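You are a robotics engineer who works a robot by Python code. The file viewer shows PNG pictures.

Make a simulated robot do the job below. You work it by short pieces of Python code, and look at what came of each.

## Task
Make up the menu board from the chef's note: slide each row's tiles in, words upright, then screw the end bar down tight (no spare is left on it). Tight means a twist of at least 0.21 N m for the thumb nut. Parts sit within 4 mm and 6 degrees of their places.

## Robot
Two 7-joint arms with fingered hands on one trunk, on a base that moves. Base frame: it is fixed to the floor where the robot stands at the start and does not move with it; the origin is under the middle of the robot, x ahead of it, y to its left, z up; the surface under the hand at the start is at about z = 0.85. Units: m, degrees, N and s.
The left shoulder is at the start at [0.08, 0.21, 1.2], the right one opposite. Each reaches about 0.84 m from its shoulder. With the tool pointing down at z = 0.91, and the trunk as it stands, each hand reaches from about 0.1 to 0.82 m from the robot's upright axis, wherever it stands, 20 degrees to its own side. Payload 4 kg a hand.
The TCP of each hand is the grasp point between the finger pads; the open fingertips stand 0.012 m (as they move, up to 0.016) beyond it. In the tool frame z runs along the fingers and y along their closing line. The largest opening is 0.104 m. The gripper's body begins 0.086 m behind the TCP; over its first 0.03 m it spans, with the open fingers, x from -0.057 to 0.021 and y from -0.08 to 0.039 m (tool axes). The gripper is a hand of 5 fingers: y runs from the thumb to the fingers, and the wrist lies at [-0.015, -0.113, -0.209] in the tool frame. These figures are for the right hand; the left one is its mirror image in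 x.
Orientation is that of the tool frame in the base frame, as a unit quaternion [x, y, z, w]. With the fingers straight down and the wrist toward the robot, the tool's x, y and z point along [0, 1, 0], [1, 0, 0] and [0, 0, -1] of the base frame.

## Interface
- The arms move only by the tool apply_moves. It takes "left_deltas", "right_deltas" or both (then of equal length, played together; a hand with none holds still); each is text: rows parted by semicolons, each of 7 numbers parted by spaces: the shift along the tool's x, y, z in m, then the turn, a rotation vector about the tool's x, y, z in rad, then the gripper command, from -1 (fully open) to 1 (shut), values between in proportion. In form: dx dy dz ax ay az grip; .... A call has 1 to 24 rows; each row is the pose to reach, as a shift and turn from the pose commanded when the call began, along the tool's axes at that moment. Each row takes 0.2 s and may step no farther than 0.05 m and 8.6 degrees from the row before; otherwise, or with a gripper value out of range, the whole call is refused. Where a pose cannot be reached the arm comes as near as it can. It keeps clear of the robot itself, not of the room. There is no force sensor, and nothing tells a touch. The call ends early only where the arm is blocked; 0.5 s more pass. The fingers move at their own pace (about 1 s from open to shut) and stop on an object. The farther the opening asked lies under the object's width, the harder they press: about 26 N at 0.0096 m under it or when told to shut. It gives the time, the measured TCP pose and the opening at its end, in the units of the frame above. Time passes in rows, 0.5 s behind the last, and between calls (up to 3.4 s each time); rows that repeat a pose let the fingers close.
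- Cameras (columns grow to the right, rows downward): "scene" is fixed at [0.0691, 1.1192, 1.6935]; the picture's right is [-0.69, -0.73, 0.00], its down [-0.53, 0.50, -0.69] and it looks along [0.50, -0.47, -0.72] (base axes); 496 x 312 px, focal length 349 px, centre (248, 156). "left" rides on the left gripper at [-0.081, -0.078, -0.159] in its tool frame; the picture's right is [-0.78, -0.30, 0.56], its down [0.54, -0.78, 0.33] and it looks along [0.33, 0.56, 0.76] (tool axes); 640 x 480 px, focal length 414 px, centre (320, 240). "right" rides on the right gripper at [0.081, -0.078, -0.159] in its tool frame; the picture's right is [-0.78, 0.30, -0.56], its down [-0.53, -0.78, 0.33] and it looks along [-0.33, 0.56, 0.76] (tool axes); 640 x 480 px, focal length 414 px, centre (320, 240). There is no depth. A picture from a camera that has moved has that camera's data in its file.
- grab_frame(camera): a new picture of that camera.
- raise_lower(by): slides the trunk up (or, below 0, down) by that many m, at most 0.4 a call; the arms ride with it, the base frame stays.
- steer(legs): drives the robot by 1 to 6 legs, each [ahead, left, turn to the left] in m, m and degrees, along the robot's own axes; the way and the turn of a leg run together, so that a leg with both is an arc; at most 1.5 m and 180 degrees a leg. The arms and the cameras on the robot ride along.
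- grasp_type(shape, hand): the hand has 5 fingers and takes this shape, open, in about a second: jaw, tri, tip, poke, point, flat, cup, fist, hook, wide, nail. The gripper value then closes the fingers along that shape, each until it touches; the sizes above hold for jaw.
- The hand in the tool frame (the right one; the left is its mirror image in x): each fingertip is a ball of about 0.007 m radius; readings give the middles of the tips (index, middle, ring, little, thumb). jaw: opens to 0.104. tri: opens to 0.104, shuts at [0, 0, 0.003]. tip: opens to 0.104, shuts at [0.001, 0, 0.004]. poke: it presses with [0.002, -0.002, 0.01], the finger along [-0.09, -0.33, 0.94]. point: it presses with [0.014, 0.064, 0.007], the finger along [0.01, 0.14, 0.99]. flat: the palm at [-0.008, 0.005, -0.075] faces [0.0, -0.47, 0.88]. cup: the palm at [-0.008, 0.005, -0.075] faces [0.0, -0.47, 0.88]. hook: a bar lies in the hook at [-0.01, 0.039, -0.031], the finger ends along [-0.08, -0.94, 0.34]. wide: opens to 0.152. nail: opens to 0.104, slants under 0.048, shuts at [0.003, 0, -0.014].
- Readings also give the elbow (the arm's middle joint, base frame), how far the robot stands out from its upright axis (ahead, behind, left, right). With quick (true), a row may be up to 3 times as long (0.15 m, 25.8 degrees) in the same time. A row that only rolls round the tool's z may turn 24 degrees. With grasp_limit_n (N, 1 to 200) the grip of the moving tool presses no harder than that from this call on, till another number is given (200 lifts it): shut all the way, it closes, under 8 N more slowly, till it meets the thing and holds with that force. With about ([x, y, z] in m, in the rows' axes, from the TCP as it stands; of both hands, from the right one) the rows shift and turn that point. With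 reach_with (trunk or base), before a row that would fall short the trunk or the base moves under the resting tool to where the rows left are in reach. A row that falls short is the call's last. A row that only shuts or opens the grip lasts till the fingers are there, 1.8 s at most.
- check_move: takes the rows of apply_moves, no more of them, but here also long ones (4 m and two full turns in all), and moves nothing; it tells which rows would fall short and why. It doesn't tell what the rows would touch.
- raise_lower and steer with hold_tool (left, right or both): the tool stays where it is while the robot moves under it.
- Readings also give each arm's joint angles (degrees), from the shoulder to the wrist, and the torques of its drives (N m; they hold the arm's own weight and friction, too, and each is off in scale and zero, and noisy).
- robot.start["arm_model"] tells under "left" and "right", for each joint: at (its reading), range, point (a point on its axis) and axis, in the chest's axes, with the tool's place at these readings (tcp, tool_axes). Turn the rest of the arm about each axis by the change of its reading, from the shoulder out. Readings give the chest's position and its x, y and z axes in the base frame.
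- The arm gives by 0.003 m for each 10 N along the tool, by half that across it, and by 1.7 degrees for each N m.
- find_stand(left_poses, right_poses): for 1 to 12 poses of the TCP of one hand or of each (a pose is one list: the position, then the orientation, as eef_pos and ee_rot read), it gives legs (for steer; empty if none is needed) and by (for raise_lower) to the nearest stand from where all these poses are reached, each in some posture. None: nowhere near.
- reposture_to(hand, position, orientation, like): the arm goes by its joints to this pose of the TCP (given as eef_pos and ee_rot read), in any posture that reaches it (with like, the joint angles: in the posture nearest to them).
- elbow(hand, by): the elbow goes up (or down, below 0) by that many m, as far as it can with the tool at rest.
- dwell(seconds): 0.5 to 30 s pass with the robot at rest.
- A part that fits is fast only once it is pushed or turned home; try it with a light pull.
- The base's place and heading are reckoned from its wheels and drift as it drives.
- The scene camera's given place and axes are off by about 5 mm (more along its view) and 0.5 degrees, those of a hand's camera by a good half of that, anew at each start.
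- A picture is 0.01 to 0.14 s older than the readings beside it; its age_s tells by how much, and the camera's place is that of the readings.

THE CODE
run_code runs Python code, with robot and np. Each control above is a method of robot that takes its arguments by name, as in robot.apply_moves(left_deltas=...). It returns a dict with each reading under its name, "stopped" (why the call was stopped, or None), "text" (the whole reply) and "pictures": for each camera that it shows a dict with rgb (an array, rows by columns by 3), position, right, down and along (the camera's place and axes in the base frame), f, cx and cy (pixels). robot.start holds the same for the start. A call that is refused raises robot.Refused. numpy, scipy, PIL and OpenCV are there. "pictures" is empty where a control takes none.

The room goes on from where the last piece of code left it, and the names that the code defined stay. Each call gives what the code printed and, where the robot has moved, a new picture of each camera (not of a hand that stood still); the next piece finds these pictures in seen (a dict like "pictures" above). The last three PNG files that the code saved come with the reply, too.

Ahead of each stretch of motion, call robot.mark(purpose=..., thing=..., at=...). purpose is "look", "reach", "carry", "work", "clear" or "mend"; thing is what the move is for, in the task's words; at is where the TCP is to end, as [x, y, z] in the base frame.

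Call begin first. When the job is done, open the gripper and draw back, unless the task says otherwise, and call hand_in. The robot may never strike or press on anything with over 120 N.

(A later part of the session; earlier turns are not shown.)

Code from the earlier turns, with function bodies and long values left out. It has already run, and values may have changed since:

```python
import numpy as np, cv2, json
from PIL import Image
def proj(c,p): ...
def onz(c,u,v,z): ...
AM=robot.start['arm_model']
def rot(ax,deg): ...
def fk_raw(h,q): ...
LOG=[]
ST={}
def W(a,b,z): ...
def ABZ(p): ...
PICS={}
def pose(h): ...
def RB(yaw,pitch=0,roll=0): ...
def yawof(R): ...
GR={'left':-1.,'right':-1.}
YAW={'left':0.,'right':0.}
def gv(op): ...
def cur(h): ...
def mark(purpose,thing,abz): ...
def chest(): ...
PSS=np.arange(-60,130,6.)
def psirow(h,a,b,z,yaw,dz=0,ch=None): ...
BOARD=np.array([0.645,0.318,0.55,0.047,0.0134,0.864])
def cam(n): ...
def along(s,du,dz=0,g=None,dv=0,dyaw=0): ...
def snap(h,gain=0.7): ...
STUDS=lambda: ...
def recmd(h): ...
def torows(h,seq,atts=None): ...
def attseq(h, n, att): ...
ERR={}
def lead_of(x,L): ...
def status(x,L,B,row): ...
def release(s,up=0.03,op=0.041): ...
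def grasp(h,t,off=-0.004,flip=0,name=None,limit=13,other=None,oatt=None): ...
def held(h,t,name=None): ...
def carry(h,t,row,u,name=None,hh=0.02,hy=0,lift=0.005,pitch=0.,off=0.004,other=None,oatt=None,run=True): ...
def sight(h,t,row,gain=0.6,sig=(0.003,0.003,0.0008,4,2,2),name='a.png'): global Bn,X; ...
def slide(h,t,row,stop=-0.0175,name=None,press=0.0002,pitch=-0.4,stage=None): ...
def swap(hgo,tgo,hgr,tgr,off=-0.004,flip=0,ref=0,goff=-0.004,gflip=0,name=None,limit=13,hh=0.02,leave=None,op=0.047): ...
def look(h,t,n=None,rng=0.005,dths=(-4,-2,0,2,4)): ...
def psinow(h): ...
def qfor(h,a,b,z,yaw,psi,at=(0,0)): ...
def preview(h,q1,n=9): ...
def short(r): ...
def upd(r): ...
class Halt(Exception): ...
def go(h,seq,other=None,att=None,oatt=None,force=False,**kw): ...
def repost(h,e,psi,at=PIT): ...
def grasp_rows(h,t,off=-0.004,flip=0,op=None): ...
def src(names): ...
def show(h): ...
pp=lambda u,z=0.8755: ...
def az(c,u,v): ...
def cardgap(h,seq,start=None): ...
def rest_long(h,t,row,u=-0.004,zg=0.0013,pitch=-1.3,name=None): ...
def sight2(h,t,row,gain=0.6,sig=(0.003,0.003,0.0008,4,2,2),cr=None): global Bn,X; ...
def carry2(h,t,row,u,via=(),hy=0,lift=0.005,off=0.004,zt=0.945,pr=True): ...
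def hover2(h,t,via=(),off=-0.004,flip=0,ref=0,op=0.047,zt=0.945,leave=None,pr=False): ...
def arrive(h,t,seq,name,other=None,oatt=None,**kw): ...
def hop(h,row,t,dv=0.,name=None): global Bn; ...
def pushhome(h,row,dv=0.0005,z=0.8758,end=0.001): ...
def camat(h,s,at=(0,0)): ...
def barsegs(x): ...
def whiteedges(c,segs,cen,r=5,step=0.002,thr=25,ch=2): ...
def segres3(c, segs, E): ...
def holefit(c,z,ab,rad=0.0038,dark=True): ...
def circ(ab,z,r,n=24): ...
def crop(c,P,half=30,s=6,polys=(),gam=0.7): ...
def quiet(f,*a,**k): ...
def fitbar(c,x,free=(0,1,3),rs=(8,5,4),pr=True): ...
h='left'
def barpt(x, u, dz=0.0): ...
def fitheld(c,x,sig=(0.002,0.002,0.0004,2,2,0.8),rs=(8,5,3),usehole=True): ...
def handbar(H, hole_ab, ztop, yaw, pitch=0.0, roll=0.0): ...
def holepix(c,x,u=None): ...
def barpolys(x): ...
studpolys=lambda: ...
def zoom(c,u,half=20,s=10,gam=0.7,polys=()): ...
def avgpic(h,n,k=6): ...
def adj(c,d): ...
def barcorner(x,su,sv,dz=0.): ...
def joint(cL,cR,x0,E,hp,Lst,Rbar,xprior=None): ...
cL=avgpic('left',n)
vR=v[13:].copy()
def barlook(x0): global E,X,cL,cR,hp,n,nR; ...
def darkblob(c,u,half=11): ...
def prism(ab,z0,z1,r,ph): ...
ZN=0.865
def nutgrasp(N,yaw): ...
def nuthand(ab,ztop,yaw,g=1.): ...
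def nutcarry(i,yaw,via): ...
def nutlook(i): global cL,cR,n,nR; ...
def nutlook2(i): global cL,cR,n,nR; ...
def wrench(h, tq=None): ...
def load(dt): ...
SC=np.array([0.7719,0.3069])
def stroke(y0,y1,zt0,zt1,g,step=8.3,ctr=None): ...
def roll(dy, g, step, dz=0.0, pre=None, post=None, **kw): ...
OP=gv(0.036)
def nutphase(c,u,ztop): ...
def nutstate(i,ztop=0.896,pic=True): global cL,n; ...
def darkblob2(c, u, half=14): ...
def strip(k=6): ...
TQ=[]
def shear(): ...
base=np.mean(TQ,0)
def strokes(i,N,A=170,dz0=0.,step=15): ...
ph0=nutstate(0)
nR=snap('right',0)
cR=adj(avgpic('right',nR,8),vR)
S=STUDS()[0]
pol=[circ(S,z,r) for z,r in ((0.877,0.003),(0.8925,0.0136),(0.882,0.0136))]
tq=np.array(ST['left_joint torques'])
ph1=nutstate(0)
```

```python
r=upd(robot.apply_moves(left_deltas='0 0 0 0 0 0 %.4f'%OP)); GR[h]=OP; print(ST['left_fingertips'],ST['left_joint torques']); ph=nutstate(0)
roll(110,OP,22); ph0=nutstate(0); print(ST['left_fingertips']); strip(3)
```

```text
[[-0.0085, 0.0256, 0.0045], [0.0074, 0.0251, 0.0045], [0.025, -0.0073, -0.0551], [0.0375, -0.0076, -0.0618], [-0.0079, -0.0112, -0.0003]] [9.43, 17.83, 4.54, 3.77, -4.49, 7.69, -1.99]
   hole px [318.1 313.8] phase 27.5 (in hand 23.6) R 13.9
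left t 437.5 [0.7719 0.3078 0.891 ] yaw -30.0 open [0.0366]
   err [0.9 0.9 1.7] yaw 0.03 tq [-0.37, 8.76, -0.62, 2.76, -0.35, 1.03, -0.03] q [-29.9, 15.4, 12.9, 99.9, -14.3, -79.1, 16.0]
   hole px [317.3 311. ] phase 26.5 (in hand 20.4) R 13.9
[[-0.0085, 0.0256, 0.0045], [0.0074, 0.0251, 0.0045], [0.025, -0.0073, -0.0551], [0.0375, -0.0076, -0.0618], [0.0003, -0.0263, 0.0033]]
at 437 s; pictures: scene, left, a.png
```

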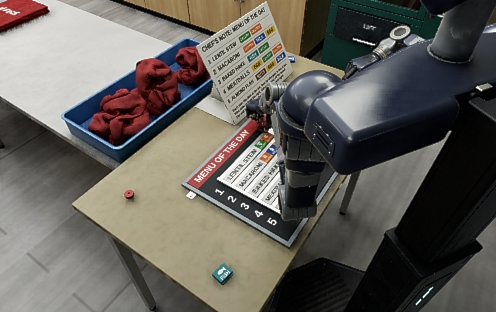

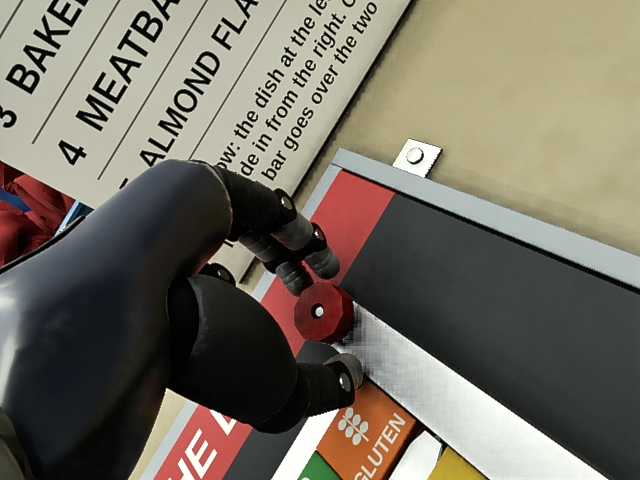

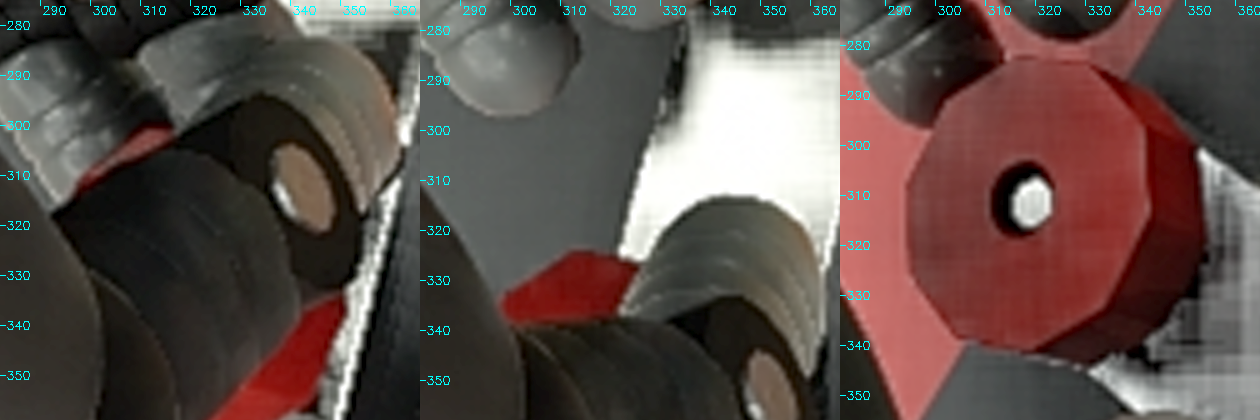

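```python
print(ABZ(onz(cL,317.3,311.0,0.893)),ABZ(cL['tool'][0]),cur(h),ST['robot x, y, heading'])
nR2=snap('right',0); c2=avgpic('right',nR2,8); a_=cv2.cvtColor(cR['rgb'],cv2.COLOR_RGB2GRAY).astype(np.float32); b_=cv2.cvtColor(c2['rgb'],cv2.COLOR_RGB2GRAY).astype(np.float32)
for box in ((0,30,130,160),(400,90,640,170)): print(cv2.phaseCorrelate(a_[box[1]:box[3],box[0]:box[2]].copy(),b_[box[1]:box[3],box[0]:box[2]].copy(),cv2.createHanningWindow((box[2]-box[0],box[3]-box[1]),cv2.CV_32F)))
c2=adj(c2,vR); Image.fromarray(np.hstack([zoom(cR,(322,166),28,12,0.6),zoom(c2,(322,166),28,12,0.6)])).save('a.png')
```

```text
[0.7744 0.3067 0.893 ] [0.7722 0.3077 0.8908] [  0.771    0.3069   0.8893 -30.       0.3077] [0.1856, 0.544, -19.2]
((3.5965970331307204, 2.1691074800542935), 0.8382675765342346)
((-0.03919055551223494, 0.1632639763070074), 0.8960872437556585)
at 437 s; pictures: a.png
```

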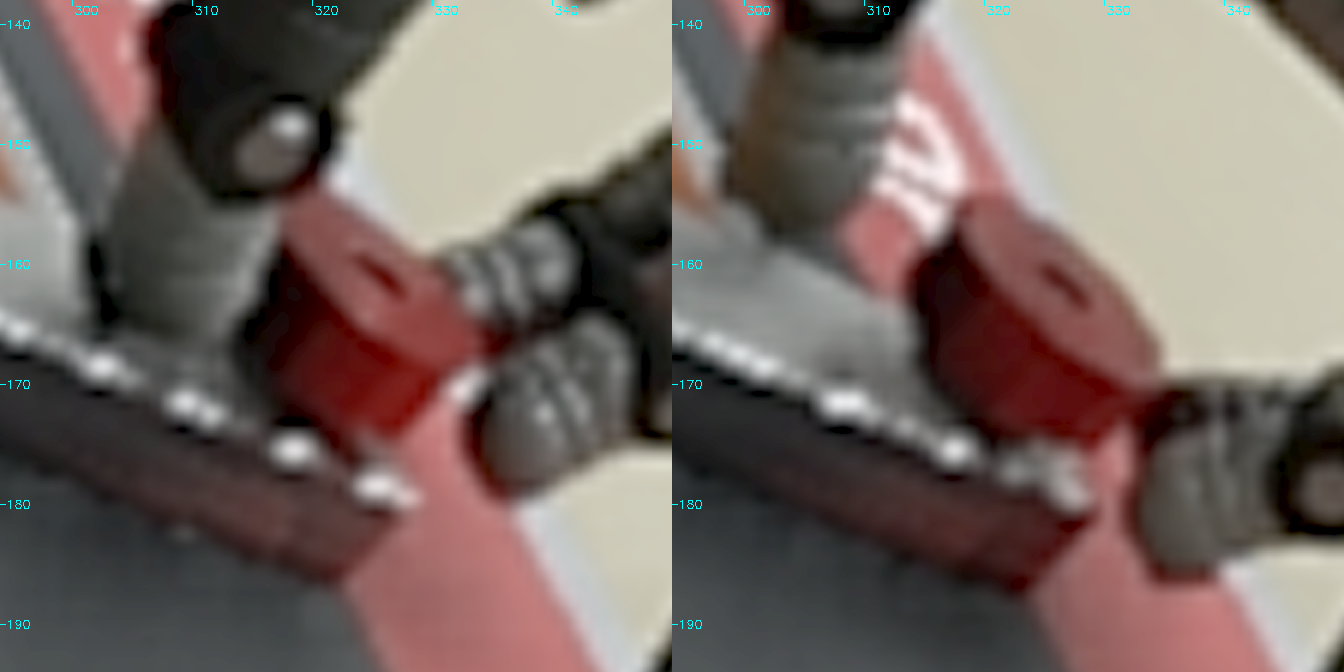

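```python
def pc(A,B,box):
    g=lambda I:cv2.cvtColor(I,cv2.COLOR_RGB2GRAY).astype(np.float32)[box[1]:box[3],box[0]:box[2]].copy()
    a_,b_=g(A),g(B); Wm=np.eye(2,3,dtype=np.float32)
    try: cc_,Wm=cv2.findTransformECC(a_,b_,Wm,cv2.MOTION_TRANSLATION,(3,100,1e-5),None,5)
    except Exception: return None
    return Wm[:,2].round(2),round(cc_,3)
for nm,box in dict(board_corner=(0,60,70,160),tiles=(100,0,190,60),card=(520,105,625,185),room=(500,0,640,80),beans=(268,420,345,480)).items(): print(nm,pc(cR['rgb'],c2['rgb'],box))
cs2=np.mean([robot.grab_frame(camera='scene')['pictures']['scene']['rgb'] for _ in range(5)],0).astype(np.uint8)
for nm,box in dict(board=(180,170,225,205),fish=(205,258,240,290),table=(65,190,110,235),card=(200,5,290,70),bin=(60,90,130,165),base=(275,262,370,312),mast=(380,240,470,312)).items(): print(nm,pc(PICS['S_B']['rgb'],cs2,box))
Image.fromarray(np.hstack([cR['rgb'][:260,:420],c2['rgb'][:260,:420]])).resize((1680,520),Image.LANCZOS).save('a.png')
```

```text
board_corner (array([0.74, 0.57], dtype=float32), 0.985)
tiles (array([2.13, 1.64], dtype=float32), 0.978)
card (array([-0.11,  0.33], dtype=float32), 0.992)
room (array([-0.15,  0.3 ], dtype=float32), 0.983)
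beans (array([0.27, 0.23], dtype=float32), 0.994)
board (array([-0.34, -0.28], dtype=float32), 0.928)
fish (array([-0.28,  0.17], dtype=float32), 0.922)
table (array([ 0.03, -0.03], dtype=float32), 1.0)
card (array([-0.03,  0.03], dtype=float32), 0.999)
bin (array([-0.02, -0.02], dtype=float32), 1.0)
base (array([ 0.09, -0.09], dtype=float32), 0.996)
mast (array([ 1.1 , -0.85], dtype=float32), 0.993)
at 437 s; pictures: a.png
```

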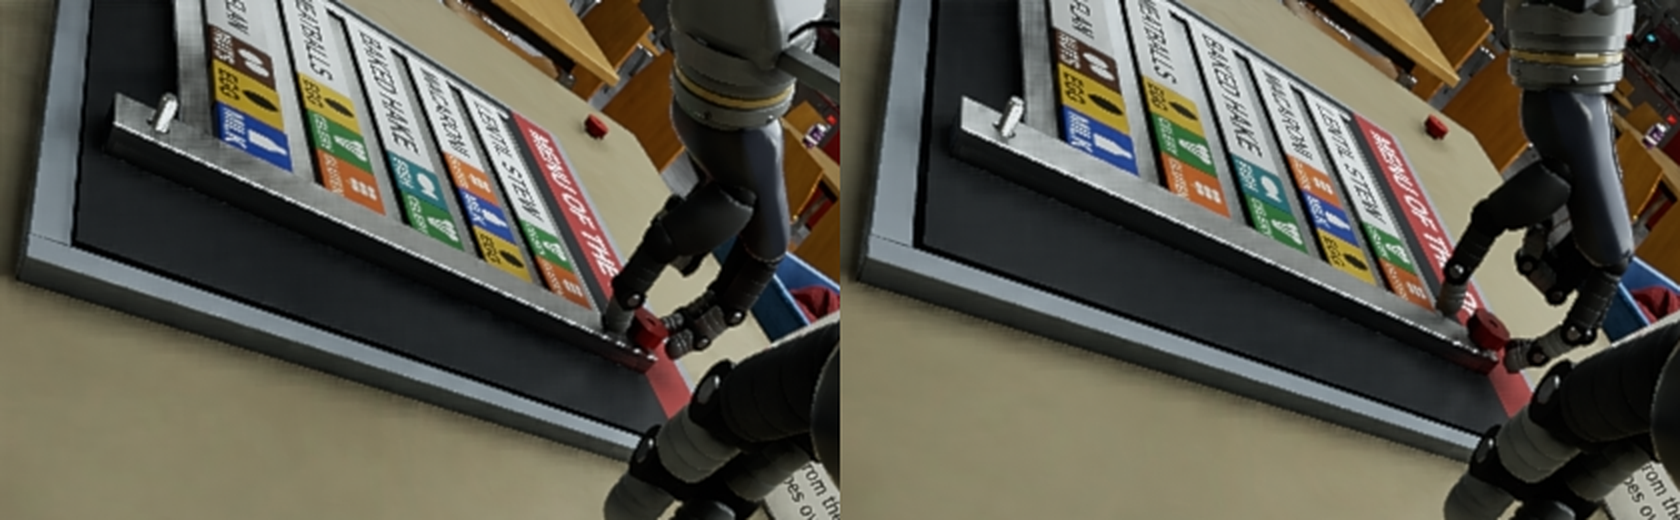

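```python
def linkframes(q):
    m=AM['left']; R=np.eye(3); t=np.zeros(3); pts=[];axs=[];Rs=[]
    for i in range(7):
        p=np.array(m['point'][i]); a=np.array(m['axis'][i]); pts.append(R@p+t); axs.append(R@a)
        Ri=rot(a,q[i]-m['at'][i]); t=R@(p-Ri@p)+t; R=R@Ri; Rs.append(R)
    return np.array(pts),np.array(axs),Rs
def greg(q,i):
    pts,ax,Rs=linkframes(q); z=np.array([0,0,1.]); f=[1.]
    for j in sorted({max(i,2),max(i,4),6}|({5} if i<=5 else set())|({3} if i==3 else set())):
        f+=[ax[i]@np.cross(Rs[j][:,k],z) for k in range(3)]
    return np.array(f)
D=[(np.array(r['left_joint angles']),np.array(r['left_joint torques'])) for ch,r in LOG if 'left' in ch and 'left_joint torques' in r]
print(len(D)); GW=[];SG=[]
for i in range(7):
    A_=np.array([greg(q,i) for q,t in D]); y=np.array([t[i] for q,t in D]); w=np.linalg.lstsq(A_,y,rcond=1e-3)[0]
    for it in range(12):
        r_=y-A_@w; sg=1.48*np.median(np.abs(r_)); ww=1/np.sqrt(1+(r_/(2*sg))**2); w=np.linalg.solve((A_*ww[:,None]**2).T@A_+1e-4*np.eye(A_.shape[1]),(A_*ww[:,None]**2).T@y)
    GW.append(w); SG.append(sg)
SG=np.array(SG); print(SG.round(3))
def extload(q=None,tq=None,full=False):
    q=np.array(ST['left_joint angles']) if q is None else q; tq=np.array(ST['left_joint torques']) if tq is None else tq
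    dt=tq-np.array([greg(q,i)@GW[i] for i in range(7)]); c,A=chest(); p,R,pts,ax=fk_raw('left',q); p=p+R@np.array([0,0,0.003])
    J=np.array([np.r_[A@np.cross(a_,p-pt),A@a_] for pt,a_ in zip(pts,ax)]); M=np.r_[J/SG[:,None],np.diag([0,0,0,1/0.06,1/0.06,0])]
    w=np.linalg.lstsq(M,np.r_[-dt/SG,np.zeros(6)],rcond=None)[0]; sd=np.sqrt(np.diag(np.linalg.inv(M.T@M)))
    return (ABZ(w[:3]).round(1),round(w[5],3),round(sd[5],3))+((dt.round(2),) if full else ())
print(extload(full=True))
q140=np.array([-4.9,41.2,6.0,62.8,34.2,-112.3,-97.1])
for t in TQ: print(extload(q140,t))
print(extload(np.array([-5.9,40.5,7.6,63.0,33.5,-112.1,-97.7]),np.array([3.91,17.08,2.06,3.6,-0.94,2.33,-0.55]),True))
```

```text
111
[0.302 0.445 0.25  0.278 0.1   0.207 0.059]
(array([-0. ,  1. , -0.4]), np.float64(-0.058), np.float64(0.08), array([-0.57,  1.05, -0.51, -0.08, -0.07, -0.01,  0.06]))
(array([-3.7,  1. ,  0.2]), np.float64(0.072), np.float64(0.08))
(array([-2.9, -0.7, -1.4]), np.float64(0.053), np.float64(0.08))
(array([-4.8,  0.1,  1.2]), np.float64(0.049), np.float64(0.08))
(array([-2.7,  1.2,  0. ]), np.float64(0.041), np.float64(0.08))
(array([-1.5, -1.6, -0.8]), np.float64(-0.035), np.float64(0.08))
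(array([-4. ,  0.9,  1.2]), np.float64(0.054), np.float64(0.08))
(array([-5.9,  3.5,  2. ]), np.float64(-0.05), np.float64(0.08))
(array([-2.8, -0. , -0.2]), np.float64(0.017), np.float64(0.08))
(array([-14.5,   1.5,   1.5]), np.float64(-0.052), np.float64(0.08), array([ 3.73,  4.52,  1.59,  1.24, -1.78,  2.6 , -0.46]))
at 437 s; pictures: none, as the robot has not moved
```

```python
s=cur(h); d=ABZ(RB(s[3])@np.array([-0.0001,0.0019,0])); e=s+[d[0],d[1],-0.0006,0,0]
mark('work','thumb nut',e); go(h,[e,np.r_[e[:4],1]],grasp_limit_n=200); ph=nutstate(0); print(extload(full=True),'shear',shear(),ST['left_fingertips'])
def step(dy,i=0):
    quiet(roll,dy,1,24); ph=quiet(nutstate,i); T=np.array(ST['left_fingertips'])[[0,1,4]]*1e3
    print('yaw %.1f (%.2f)'%(YAW[h],(yawof(pose(h)[1])-YAW[h]+180)%360-180),'phase',ph[0],'load',extload(full=True),'shear',shear(),'tips',T.round(1).tolist(),'err',ERR[h].round(1))
    return ph[0]
for k in range(4):
    step(-7)
    if shear()>5 or extload()[1]>0.36: break
strip()
```

```text
left t 438.8 [0.7742 0.3065 0.89  ] yaw -30.0 open [0.0207]
   err mm [1.6 0.7 1.3] yaw 0.03 tq [-0.34, 7.39, -0.35, 3.06, -0.06, 0.77, -0.05] elbow [0.5  0.57 0.95]
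   hole px [317.  315.7] phase 24.0 (in hand 17.9) R 13.9
(array([ 2.1, -0.6, -0.8]), np.float64(-0.053), np.float64(0.08), array([-0.54, -0.39, -0.23,  0.21,  0.22, -0.26,  0.04])) shear -0.5 [[-0.0093, 0.0152, 0.0035], [0.0088, 0.0158, 0.004], [0.0249, -0.0071, -0.0583], [0.036, -0.0081, -0.0645], [0.0003, -0.0192, 0.0019]]
yaw -37.0 (0.10) phase 23.0 load (array([-0.9, -1.3,  0.8]), np.float64(0.04), np.float64(0.079), array([ 0.55, -0.38,  0.68, -0.32, -0.34, -0.19, -0.1 ])) shear 1.7 tips [[-10.1, 15.4, 3.6], [9.6, 14.9, 4.1], [-2.0, -19.0, 1.4]] err [ 0.6 -0.2  0.7]
yaw -44.0 (0.52) phase 24.5 load (array([ 1.6,  1.2, -0.9]), np.float64(0.061), np.float64(0.078), array([-0.72,  0.14, -0.88,  0.37,  0.52,  0.12,  0.03])) shear 1.9 tips [[-8.9, 14.7, 4.4], [8.8, 15.1, 4.0], [-1.9, -18.5, 2.9]] err [2.4 1.1 1.4]
yaw -51.0 (0.70) phase 24.5 load (array([1.3, 2.8, 0.6]), np.float64(0.289), np.float64(0.078), array([-0.85,  0.61, -1.68, -0.37,  0.83, -0.05, -0.11])) shear 3.9 tips [[-8.9, 14.7, 4.4], [9.3, 14.5, 3.0], [-3.7, -17.6, 1.9]] err [3.  1.4 1.2]
yaw -58.0 (0.52) phase 24.0 load (array([ 4.4,  2.1, -1.3]), np.float64(0.398), np.float64(0.077), array([-2.06,  0.35, -2.2 ,  0.12,  1.27, -0.48, -0.13])) shear 4.2 tips [[-9.0, 15.8, 4.1], [10.0, 13.6, 3.0], [-3.7, -17.6, 1.9]] err [3.4 0.6 0.8]
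at 442 s; pictures: scene, left, a.png
```

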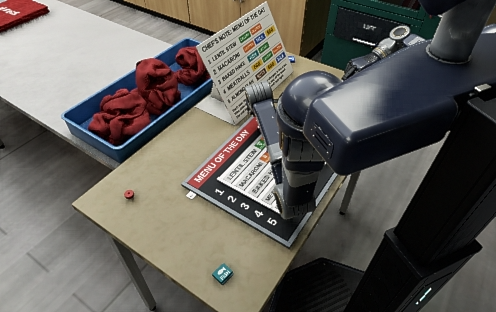

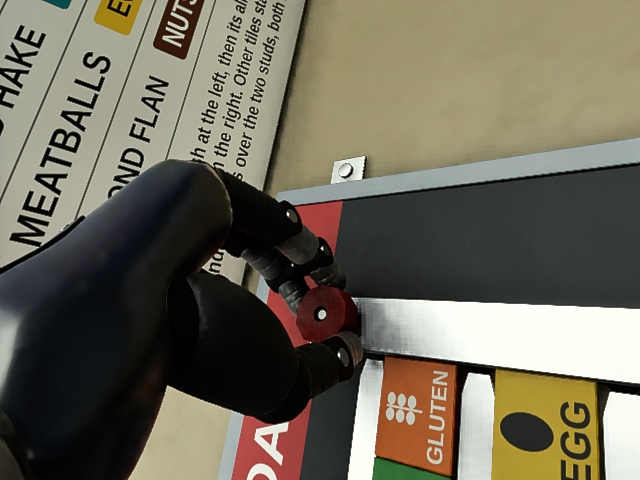

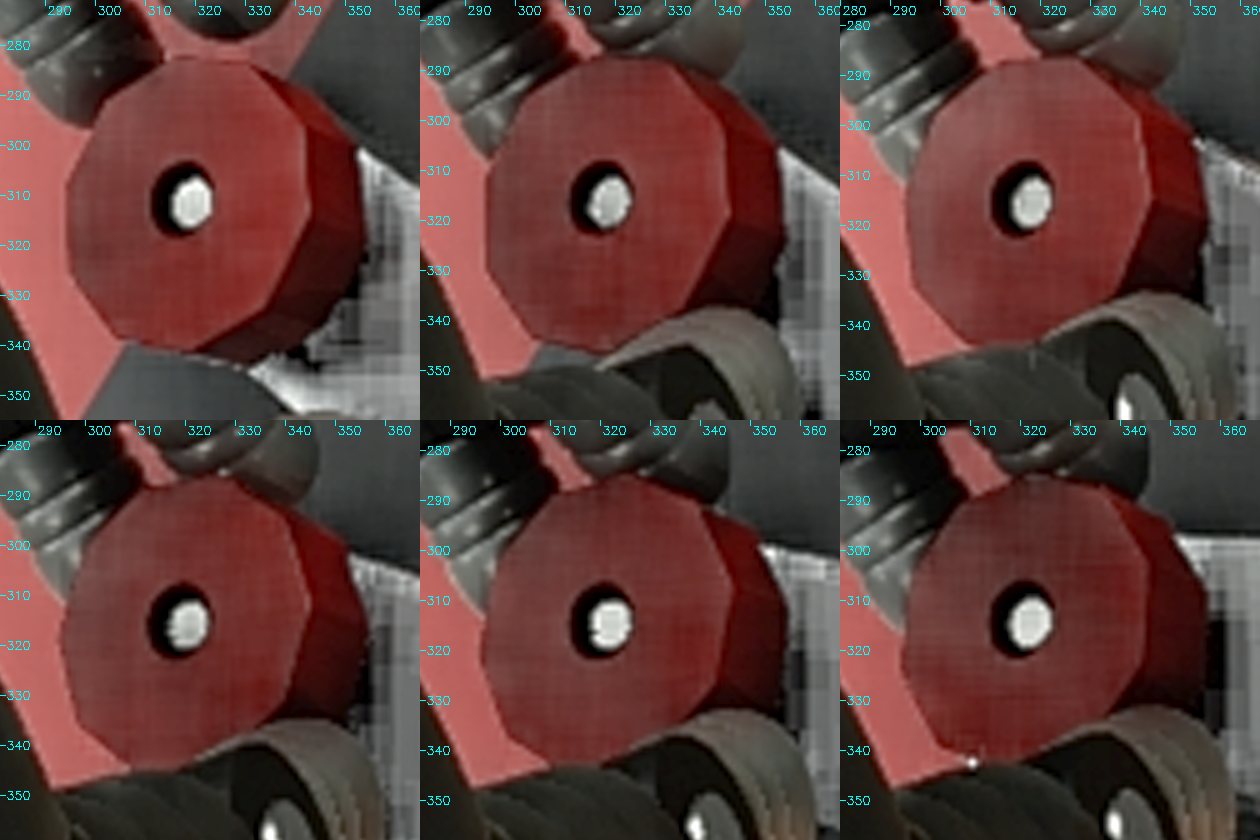

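```python
s=cur(h); g_=gv(0.040); lv=[np.r_[s[:4],g_],along(np.r_[s[:4],g_],0,0.008),along(np.r_[s[:4],g_],0,0.026)]
mark('clear','thumb nut',lv[-1]); go(h,lv[:1]); print(ST['left_fingertips'],extload()); ph=nutstate(0)
assert abs(ST['left_fingertips'][4][0])<0.003
seq,cl=hover2(h,'NUT2',via=[(0.86,0.50,-30)],off=0,ref=0,op=0.042,leave=lv[1:]); print(cl)
mark('reach','thumb nut',seq[-1]); go(h,seq); n=snap(h); c=cam(n)
u=darkblob(c,proj(c,W(0.9443,0.7641,ZN)),14); N2=ABZ(onz(c,*u,ZN)); print(u,N2)
Image.fromarray(zoom(c,u,70,6,0.8,[circ(N2[:2],z,0.0136) for z in (0.8545,ZN)])).save('a.png')
```

```text
left t 443.7 [0.7734 0.3063 0.8888] yaw -58.1 open [0.0408]
   err mm [0.7 0.  0.1] yaw -0.10 tq [0.07, 8.6, -0.02, 3.07, 0.3, 1.1, -0.03] elbow [0.51 0.57 0.96]
[[-0.0094, 0.0267, 0.0046], [0.0083, 0.0273, 0.0047], [0.0248, -0.0068, -0.0558], [0.0368, -0.008, -0.0631], [-0.0012, -0.028, 0.0031]] (array([-0.1,  0.2, -0.4]), np.float64(-0.072), np.float64(0.077))
   hole px [315.6 314.6] phase 25.5 (in hand 11.6) R 13.9
   rows 18 stud clearance 16.2 mm (row 1), over tiles 2.7 mm (row 1)
   card gap 65 mm (row 5)
0.0026829285663722002
left t 448.5 [0.9452 0.7636 0.8915] yaw 0.1 open [0.0408]
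   err mm [ 0.9 -0.5 -1.5] yaw 0.10 tq [-0.34, 10.39, -1.99, 3.07, 0.57, 0.85, -0.01] elbow [0.62 0.6  0.99]
   fused-cmd [ 0.6 -0.7 -1.6] rot [-0.32  0.08  0.1 ]
[349.299  328.7342] [0.9441 0.7648 0.865 ]
at 449 s; pictures: scene, left, a.png
```

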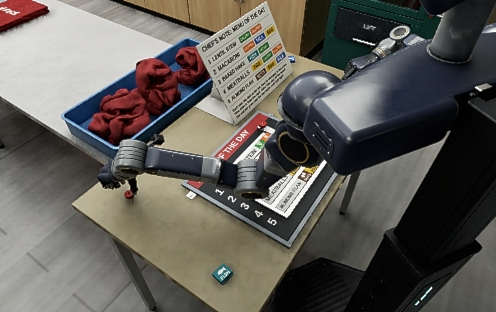

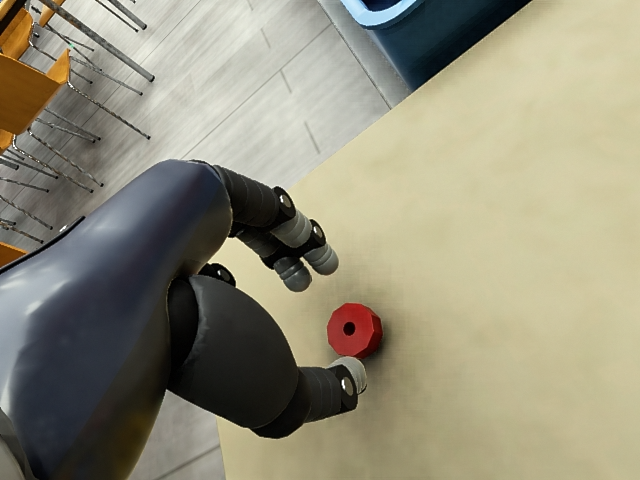

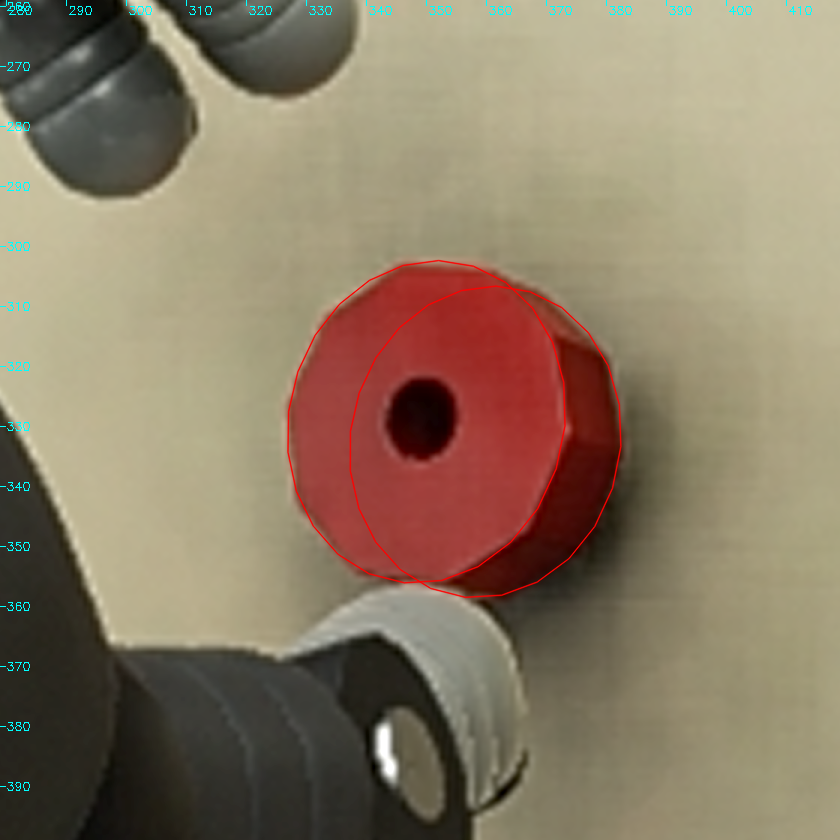

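```python
print(BOARD, STUDS(), N2, cur('left'))
```

```text
[0.6392 0.321  0.4173 0.0458 0.0128 0.8715] [array([0.7715, 0.3065]), array([0.5071, 0.3045])] [0.9441 0.7648 0.865 ] [0.9447 0.7636 0.8919 0.0674 0.1923]
at 449 s; pictures: none, as the robot has not moved
```

```python
for yaw in (-10,-30,-50,-100,-150,-190,-200):
    print(yaw, psirow('left',0.507,0.3045,0.895,yaw))
print(ST['left_joint angles'])
HN,uN,cN=nutgrasp(N2,0.)
```

```text
-10 .........1|0.........|...012354332
-30 ..........|4321100000|112334577654
-50 ..........|.776655555|566778876543
-100 ..........|.799999999|999999876543
-150 ........01|2345689999|999999998764
-190 ..........|....012456|899999999874
-200 ..........|.....01235|679999999875
[25.6, 31.9, 42.2, 85.3, 1.0, -79.4, -37.2]
left t 450.9 [0.9432 0.7657 0.8647] yaw 0.1 open [0.02]
   err mm [-1.3  0.5  0.4] yaw 0.10 tq [0.07, 10.15, -1.68, 2.93, 0.54, 0.77, -0.07] elbow [0.61 0.6  0.99]
   fused-cmd [-0.7  0.3  0.6] rot [ 0.12 -0.32  0.04]
[325.6375 317.3933] [0.9426 0.7635 0.865 ] in hand [-0.0019 -0.0017 -0.0004] [[-0.0097, 0.0166, 0.0041], [0.008, 0.0159, 0.0037], [0.0008, -0.0211, 0.003]]
at 451 s; pictures: scene, left, a.png
```

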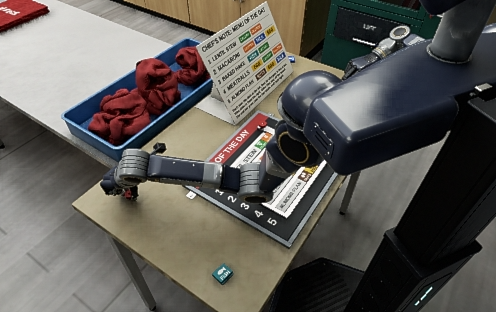

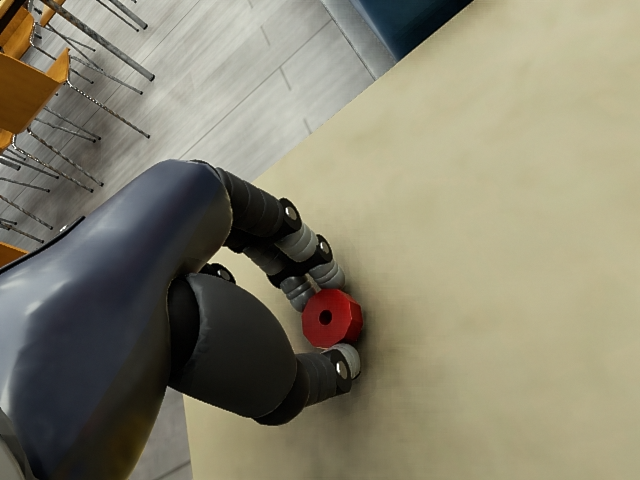

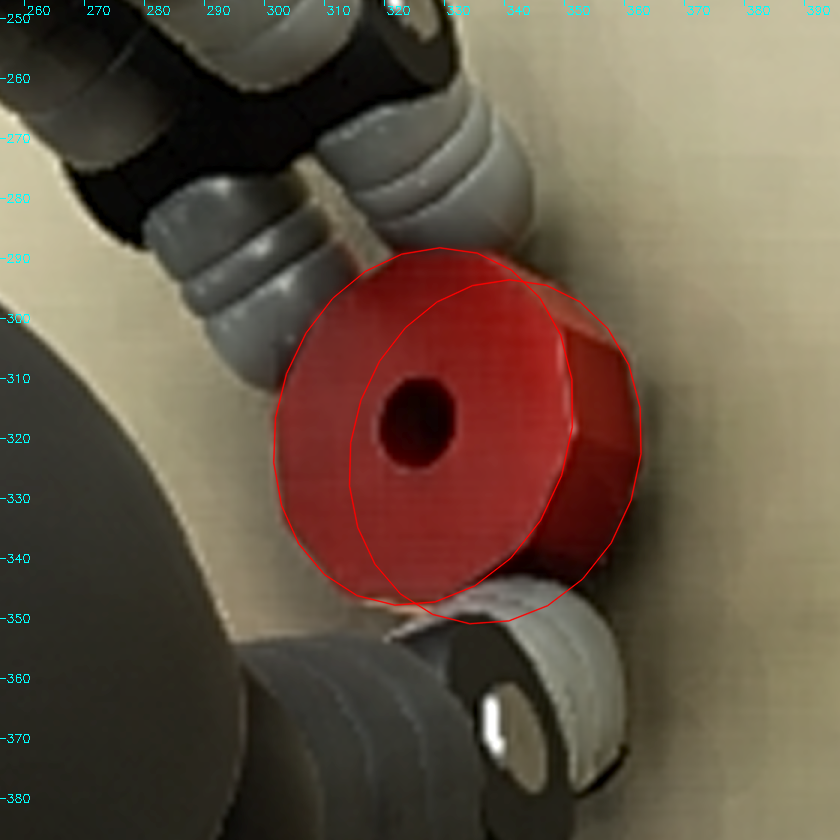

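```python
cR=adj(avgpic('right',snap('right',0),6),vR)
S=STUDS()[1]
pol=[circ(S,z,0.003) for z in (0.877,0.8925)]
pol2=[circ(S+[0.002,0],z,0.003) for z in (0.877,0.8925)]
Image.fromarray(np.hstack([zoom(cR,proj(cR,W(*S,0.885)),30,12,0.7,pol),zoom(cR,proj(cR,W(*S,0.885)),30,12,0.7,pol2)])).save('a.png')
print(SC, STUDS())
for p in [(0.943,0.765,0.945,0),(0.88,0.6,0.95,-15),(0.80,0.55,0.95,-20),(0.7,0.45,0.95,-30),(0.6,0.37,0.95,-35),(0.507,0.3045,0.93,-35),(0.507,0.3045,0.93,-40)]:
    print(p,psirow('left',*p))
print(PSS)
```

```text
[0.7719 0.3069] [array([0.7715, 0.3065]), array([0.5071, 0.3045])]
(0.943, 0.765, 0.945, 0) 9999999999|9999865432|221122223345
(0.88, 0.6, 0.95, -15) 9987777777|7788976554|444455566775
(0.8, 0.55, 0.95, -20) 7777766666|6774332233|334455677765
(0.7, 0.45, 0.95, -30) 4444320...|..03444444|444444444444
(0.6, 0.37, 0.95, -35) ..........|.433322223|344444444444
(0.507, 0.3045, 0.93, -35) ..........|32100.....|001234568865
(0.507, 0.3045, 0.93, -40) ..........|4321100001|122345678765
[-60. -54. -48. -42. -36. -30. -24. -18. -12.  -6.   0.   6.  12.  18.  24.  30.  36.  42.  48.  54.  60.  66.  72.  78.  84.  90.  96. 102. 108. 114. 120.
 126.]
at 451 s; pictures: a.png
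```

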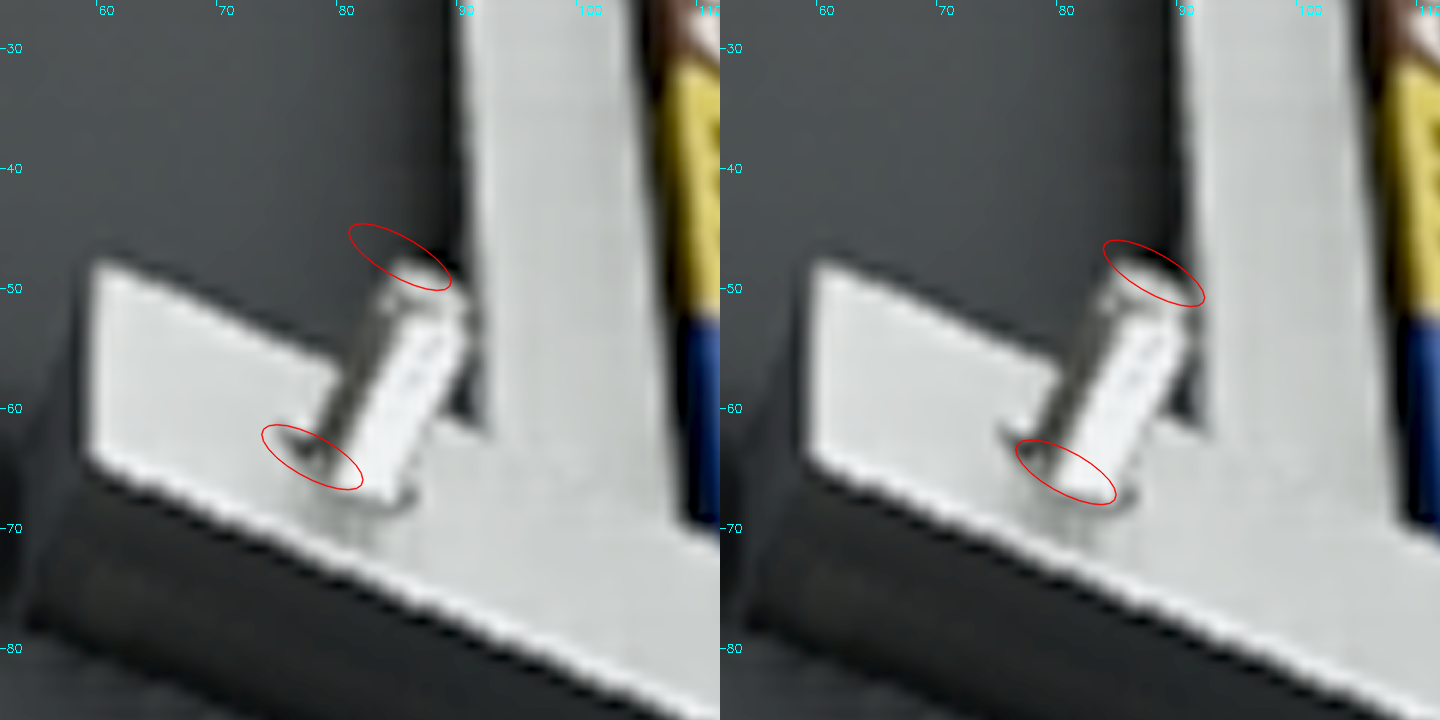

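```python
print(ABZ(onz(cR,81,65.3,0.877)),ABZ(onz(cR,87.2,49.8,0.8925)))
BOARD[0]+=0.002; BOARD[1]-=0.001; print(STUDS())
def trycarry(yaw,via):
    seq=nutcarry(1,yaw,via); n=len(seq); AT=attseq(h,n,None)
    ii=list(range(n)) if n<=24 else [int(round(i)) for i in np.linspace(0,n-1,24)]
    ck=robot.check_move(left_deltas=torows(h,[seq[i] for i in ii],[AT[i] for i in ii]))
    print(yaw,via,n,ck['text'][:300].replace('\n',' | ')); return seq
for yaw,via in [(-40,[(0.85,0.62,-15),(0.66,0.42,-35)]),(-50,[(0.85,0.62,-20),(0.66,0.42,-45)]),(-40,[(0.86,0.55,-25),(0.68,0.38,-50)]),(-30,[(0.88,0.52,-25),(0.68,0.36,-40)])]:
    seq=trycarry(yaw,via)
    for s in seq[::3]+[seq[-1]]: print('    ',s.round(3),psirow(h,*s[:4]))
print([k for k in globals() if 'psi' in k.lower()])
```

```text
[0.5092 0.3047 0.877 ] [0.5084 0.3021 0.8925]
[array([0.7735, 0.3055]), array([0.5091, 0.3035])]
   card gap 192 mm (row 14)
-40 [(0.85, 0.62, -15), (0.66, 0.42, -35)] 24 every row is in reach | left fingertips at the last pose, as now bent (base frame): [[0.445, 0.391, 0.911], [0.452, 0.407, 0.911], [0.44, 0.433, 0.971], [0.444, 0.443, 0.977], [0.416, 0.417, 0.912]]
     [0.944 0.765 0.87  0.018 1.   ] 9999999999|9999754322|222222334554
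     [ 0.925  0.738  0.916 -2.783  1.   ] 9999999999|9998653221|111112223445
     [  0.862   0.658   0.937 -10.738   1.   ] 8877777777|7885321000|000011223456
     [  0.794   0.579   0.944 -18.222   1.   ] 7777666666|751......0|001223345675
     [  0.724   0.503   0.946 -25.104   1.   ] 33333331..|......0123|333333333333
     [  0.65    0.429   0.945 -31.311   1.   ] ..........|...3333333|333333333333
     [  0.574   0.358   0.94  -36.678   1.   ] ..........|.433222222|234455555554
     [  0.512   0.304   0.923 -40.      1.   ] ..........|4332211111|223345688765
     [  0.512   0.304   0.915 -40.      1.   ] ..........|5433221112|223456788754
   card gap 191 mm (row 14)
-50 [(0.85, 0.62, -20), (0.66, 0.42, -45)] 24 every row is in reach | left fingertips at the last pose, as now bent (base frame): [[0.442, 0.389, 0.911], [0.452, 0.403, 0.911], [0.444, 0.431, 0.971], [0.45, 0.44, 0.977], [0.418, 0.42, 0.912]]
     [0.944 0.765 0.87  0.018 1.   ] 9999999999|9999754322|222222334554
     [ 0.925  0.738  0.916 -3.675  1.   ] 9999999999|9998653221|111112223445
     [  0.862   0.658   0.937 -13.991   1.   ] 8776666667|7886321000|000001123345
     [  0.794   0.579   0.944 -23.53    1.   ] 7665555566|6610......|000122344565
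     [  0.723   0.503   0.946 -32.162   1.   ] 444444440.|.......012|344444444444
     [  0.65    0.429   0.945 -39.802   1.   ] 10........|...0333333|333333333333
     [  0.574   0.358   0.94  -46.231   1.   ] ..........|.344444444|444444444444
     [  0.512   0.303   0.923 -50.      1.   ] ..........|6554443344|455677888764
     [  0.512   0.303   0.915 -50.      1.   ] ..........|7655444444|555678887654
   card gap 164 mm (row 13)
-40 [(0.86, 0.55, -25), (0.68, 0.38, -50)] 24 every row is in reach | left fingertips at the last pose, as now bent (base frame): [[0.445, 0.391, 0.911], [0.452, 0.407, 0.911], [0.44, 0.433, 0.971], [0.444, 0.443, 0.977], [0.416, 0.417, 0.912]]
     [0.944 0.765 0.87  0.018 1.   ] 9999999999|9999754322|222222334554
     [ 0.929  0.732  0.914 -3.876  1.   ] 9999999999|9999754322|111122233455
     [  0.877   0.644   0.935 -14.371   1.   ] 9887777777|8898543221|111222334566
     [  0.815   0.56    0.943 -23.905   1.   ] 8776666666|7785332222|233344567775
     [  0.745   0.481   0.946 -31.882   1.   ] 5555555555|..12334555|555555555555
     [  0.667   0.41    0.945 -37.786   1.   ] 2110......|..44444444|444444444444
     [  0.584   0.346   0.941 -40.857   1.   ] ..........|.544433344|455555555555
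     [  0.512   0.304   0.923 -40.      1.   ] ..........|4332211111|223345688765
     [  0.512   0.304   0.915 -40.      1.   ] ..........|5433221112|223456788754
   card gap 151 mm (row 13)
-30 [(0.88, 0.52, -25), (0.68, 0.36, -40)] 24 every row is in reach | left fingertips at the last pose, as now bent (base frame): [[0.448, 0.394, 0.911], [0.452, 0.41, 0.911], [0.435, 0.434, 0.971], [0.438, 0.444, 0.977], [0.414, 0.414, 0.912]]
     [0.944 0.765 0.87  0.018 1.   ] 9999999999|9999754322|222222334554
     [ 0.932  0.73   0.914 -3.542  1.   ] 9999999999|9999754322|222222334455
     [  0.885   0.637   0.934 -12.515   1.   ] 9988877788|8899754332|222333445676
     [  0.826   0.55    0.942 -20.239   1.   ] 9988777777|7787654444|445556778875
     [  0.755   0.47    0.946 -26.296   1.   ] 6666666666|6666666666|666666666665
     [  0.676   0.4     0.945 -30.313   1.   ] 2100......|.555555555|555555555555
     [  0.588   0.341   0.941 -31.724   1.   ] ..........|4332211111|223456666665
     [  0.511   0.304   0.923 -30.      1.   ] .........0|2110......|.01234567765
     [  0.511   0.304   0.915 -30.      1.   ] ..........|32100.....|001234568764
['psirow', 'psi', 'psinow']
at 451 s; pictures: scene
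```

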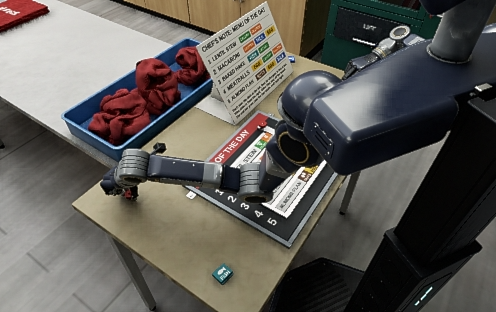

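```python
seq=trycarry(-40,[(0.88,0.52,-22),(0.68,0.36,-40)])
for s in seq[::2]+[seq[-1]]: print('    ',s.round(3),psirow(h,*s[:4]))
mark('carry','thumb nut',seq[-1]); go(h,seq); nutlook(1)
```

```text
card gap 151 mm (row 13)
-40 [(0.88, 0.52, -22), (0.68, 0.36, -40)] 24 every row is in reach | left fingertips at the last pose, as now bent (base frame): [[0.445, 0.391, 0.911], [0.452, 0.407, 0.911], [0.44, 0.433, 0.971], [0.444, 0.443, 0.977], [0.416, 0.417, 0.912]]
     [0.944 0.765 0.87  0.018 1.   ] 9999999999|9999754322|222222334554
     [ 0.942  0.759  0.896 -0.589  1.   ] 9999999999|9999754322|222222334455
     [ 0.918  0.699  0.923 -6.111  1.   ] 9999999999|9999754322|222222334556
     [  0.885   0.637   0.934 -11.878   1.   ] 9998887788|8899754332|222333445676
     [  0.847   0.578   0.941 -17.407   1.   ] 9988777777|7888654333|334445567875
     [  0.803   0.522   0.944 -22.592   1.   ] 8888877777|7787655555|556677888875
     [  0.755   0.47    0.946 -27.351   1.   ] 6666666666|6666666666|666666666665
     [  0.703   0.422   0.946 -31.599   1.   ] 55443221..|.455555555|555555555555
     [  0.647   0.379   0.944 -35.23    1.   ] ..........|.555555555|555555555555
     [  0.588   0.341   0.941 -38.094   1.   ] ..........|5443333333|445566666665
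     [  0.525   0.309   0.932 -39.868   1.   ] ..........|4322111111|223445688765
     [  0.512   0.304   0.917 -40.      1.   ] ..........|5432221112|223456788764
     [  0.512   0.304   0.915 -40.      1.   ] ..........|5433221112|223456788754
left t 456.5 [0.5119 0.3054 0.916 ] yaw -39.7 open [0.02]
   err mm [0.3 1.5 0.9] yaw 0.27 tq [-0.03, 5.07, 0.36, 2.58, -0.72, 0.71, -0.08] elbow [0.48 0.63 0.95]
   fused-cmd [0.7 1.4 0.6] rot [0.16 0.12 0.21]
nut top [0.5095 0.3042 0.9158] stud [0.5091 0.3035] hole px [324.692  314.4521] pred [325.6375 317.3933] stud px [367.2001 330.4879] [352.1807 325.1904]
at 457 s; pictures: scene, left, a.png
```

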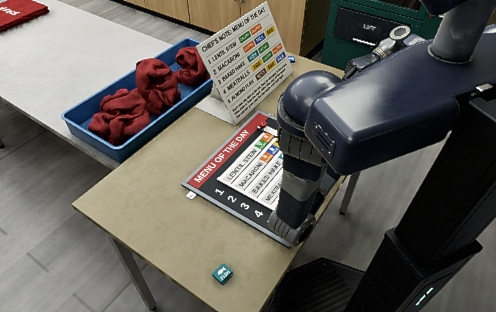

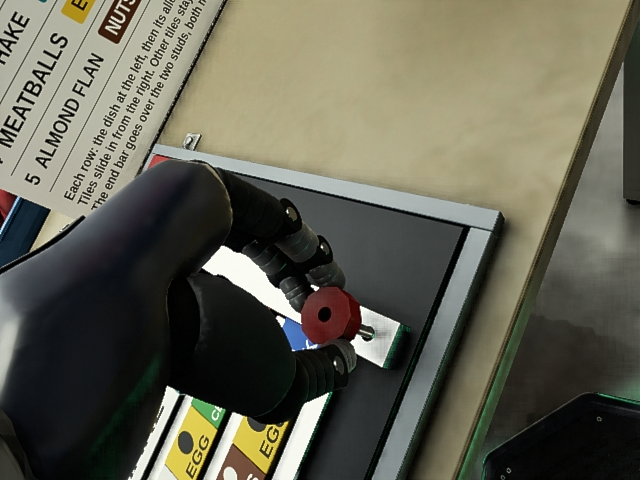

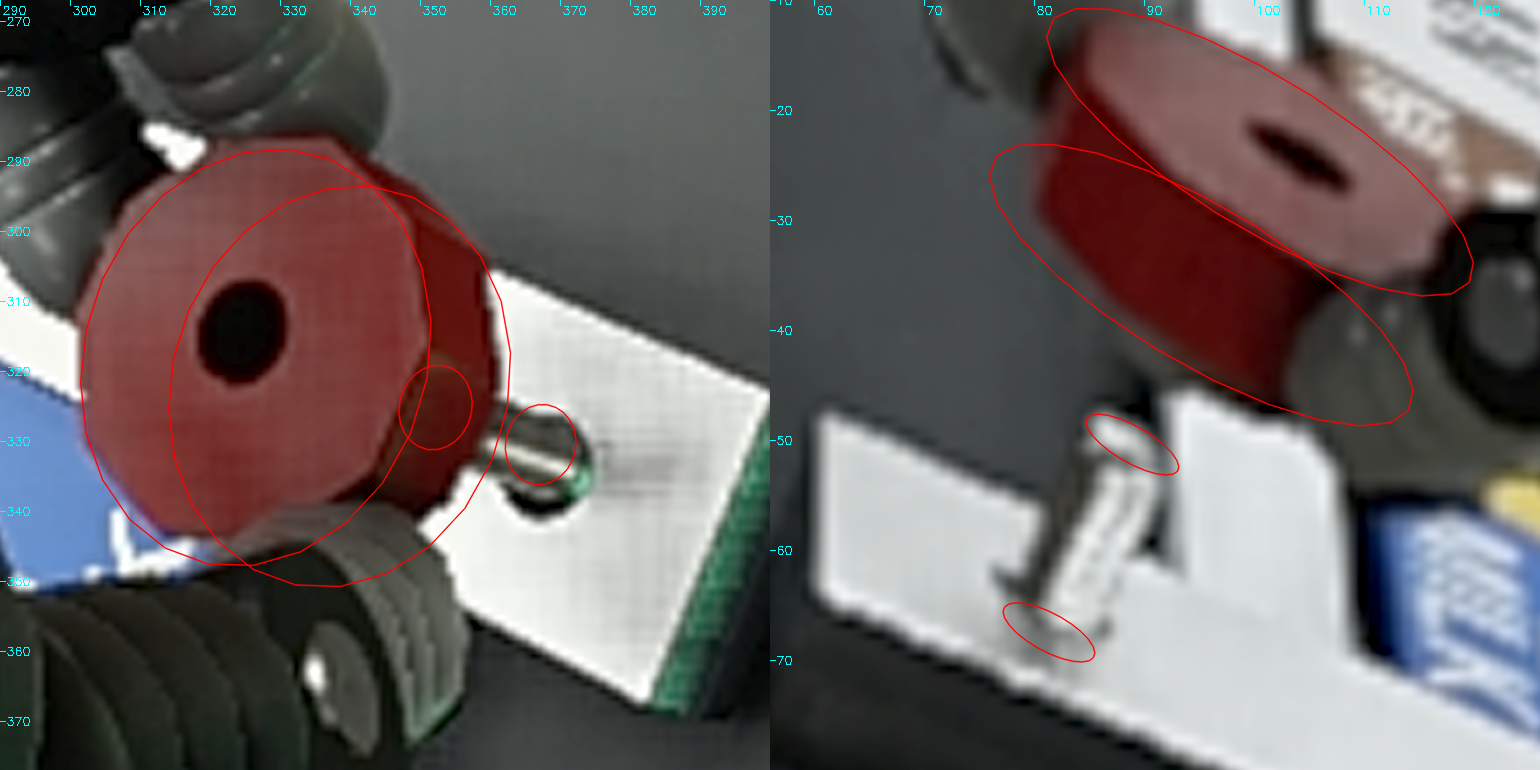

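```python
uL=np.array([324.69,314.45]); uR=darkblob(cR,np.array([104.3,24.]),7); print(uR)
for z in (0.9148,0.9158,0.9168):
    print(z,'nut L',ABZ(onz(cL,*uL,z)).round(4),'nut R',ABZ(onz(cR,104.2,24.1,z)).round(4))
print('stud L',ABZ(onz(cL,369.5,333,0.877)).round(4),ABZ(onz(cL,368,333,0.877)).round(4),'stud R',ABZ(onz(cR,81.2,65.2,0.877)).round(4),ABZ(onz(cR,87.2,50.5,0.8925)).round(4))
Image.fromarray(np.hstack([zoom(cL,(365,332),20,18,0.7),zoom(cR,(88,55),20,18,0.7)])).save('a.png')
print(psinow(h))
```

```text
[104.3327  24.412 ]
0.9148 nut L [0.5113 0.3033 0.9148] nut R [0.5122 0.3093 0.9148]
0.9158 nut L [0.5106 0.3032 0.9158] nut R [0.5117 0.3068 0.9158]
0.9168 nut L [0.5099 0.3032 0.9168] nut R [0.5113 0.3043 0.9168]
stud L [0.507  0.3042 0.877 ] [0.5078 0.3045 0.877 ] stud R [0.5088 0.306  0.877 ] [0.5078 0.3021 0.8925]
1.0
at 457 s; pictures: a.png
```

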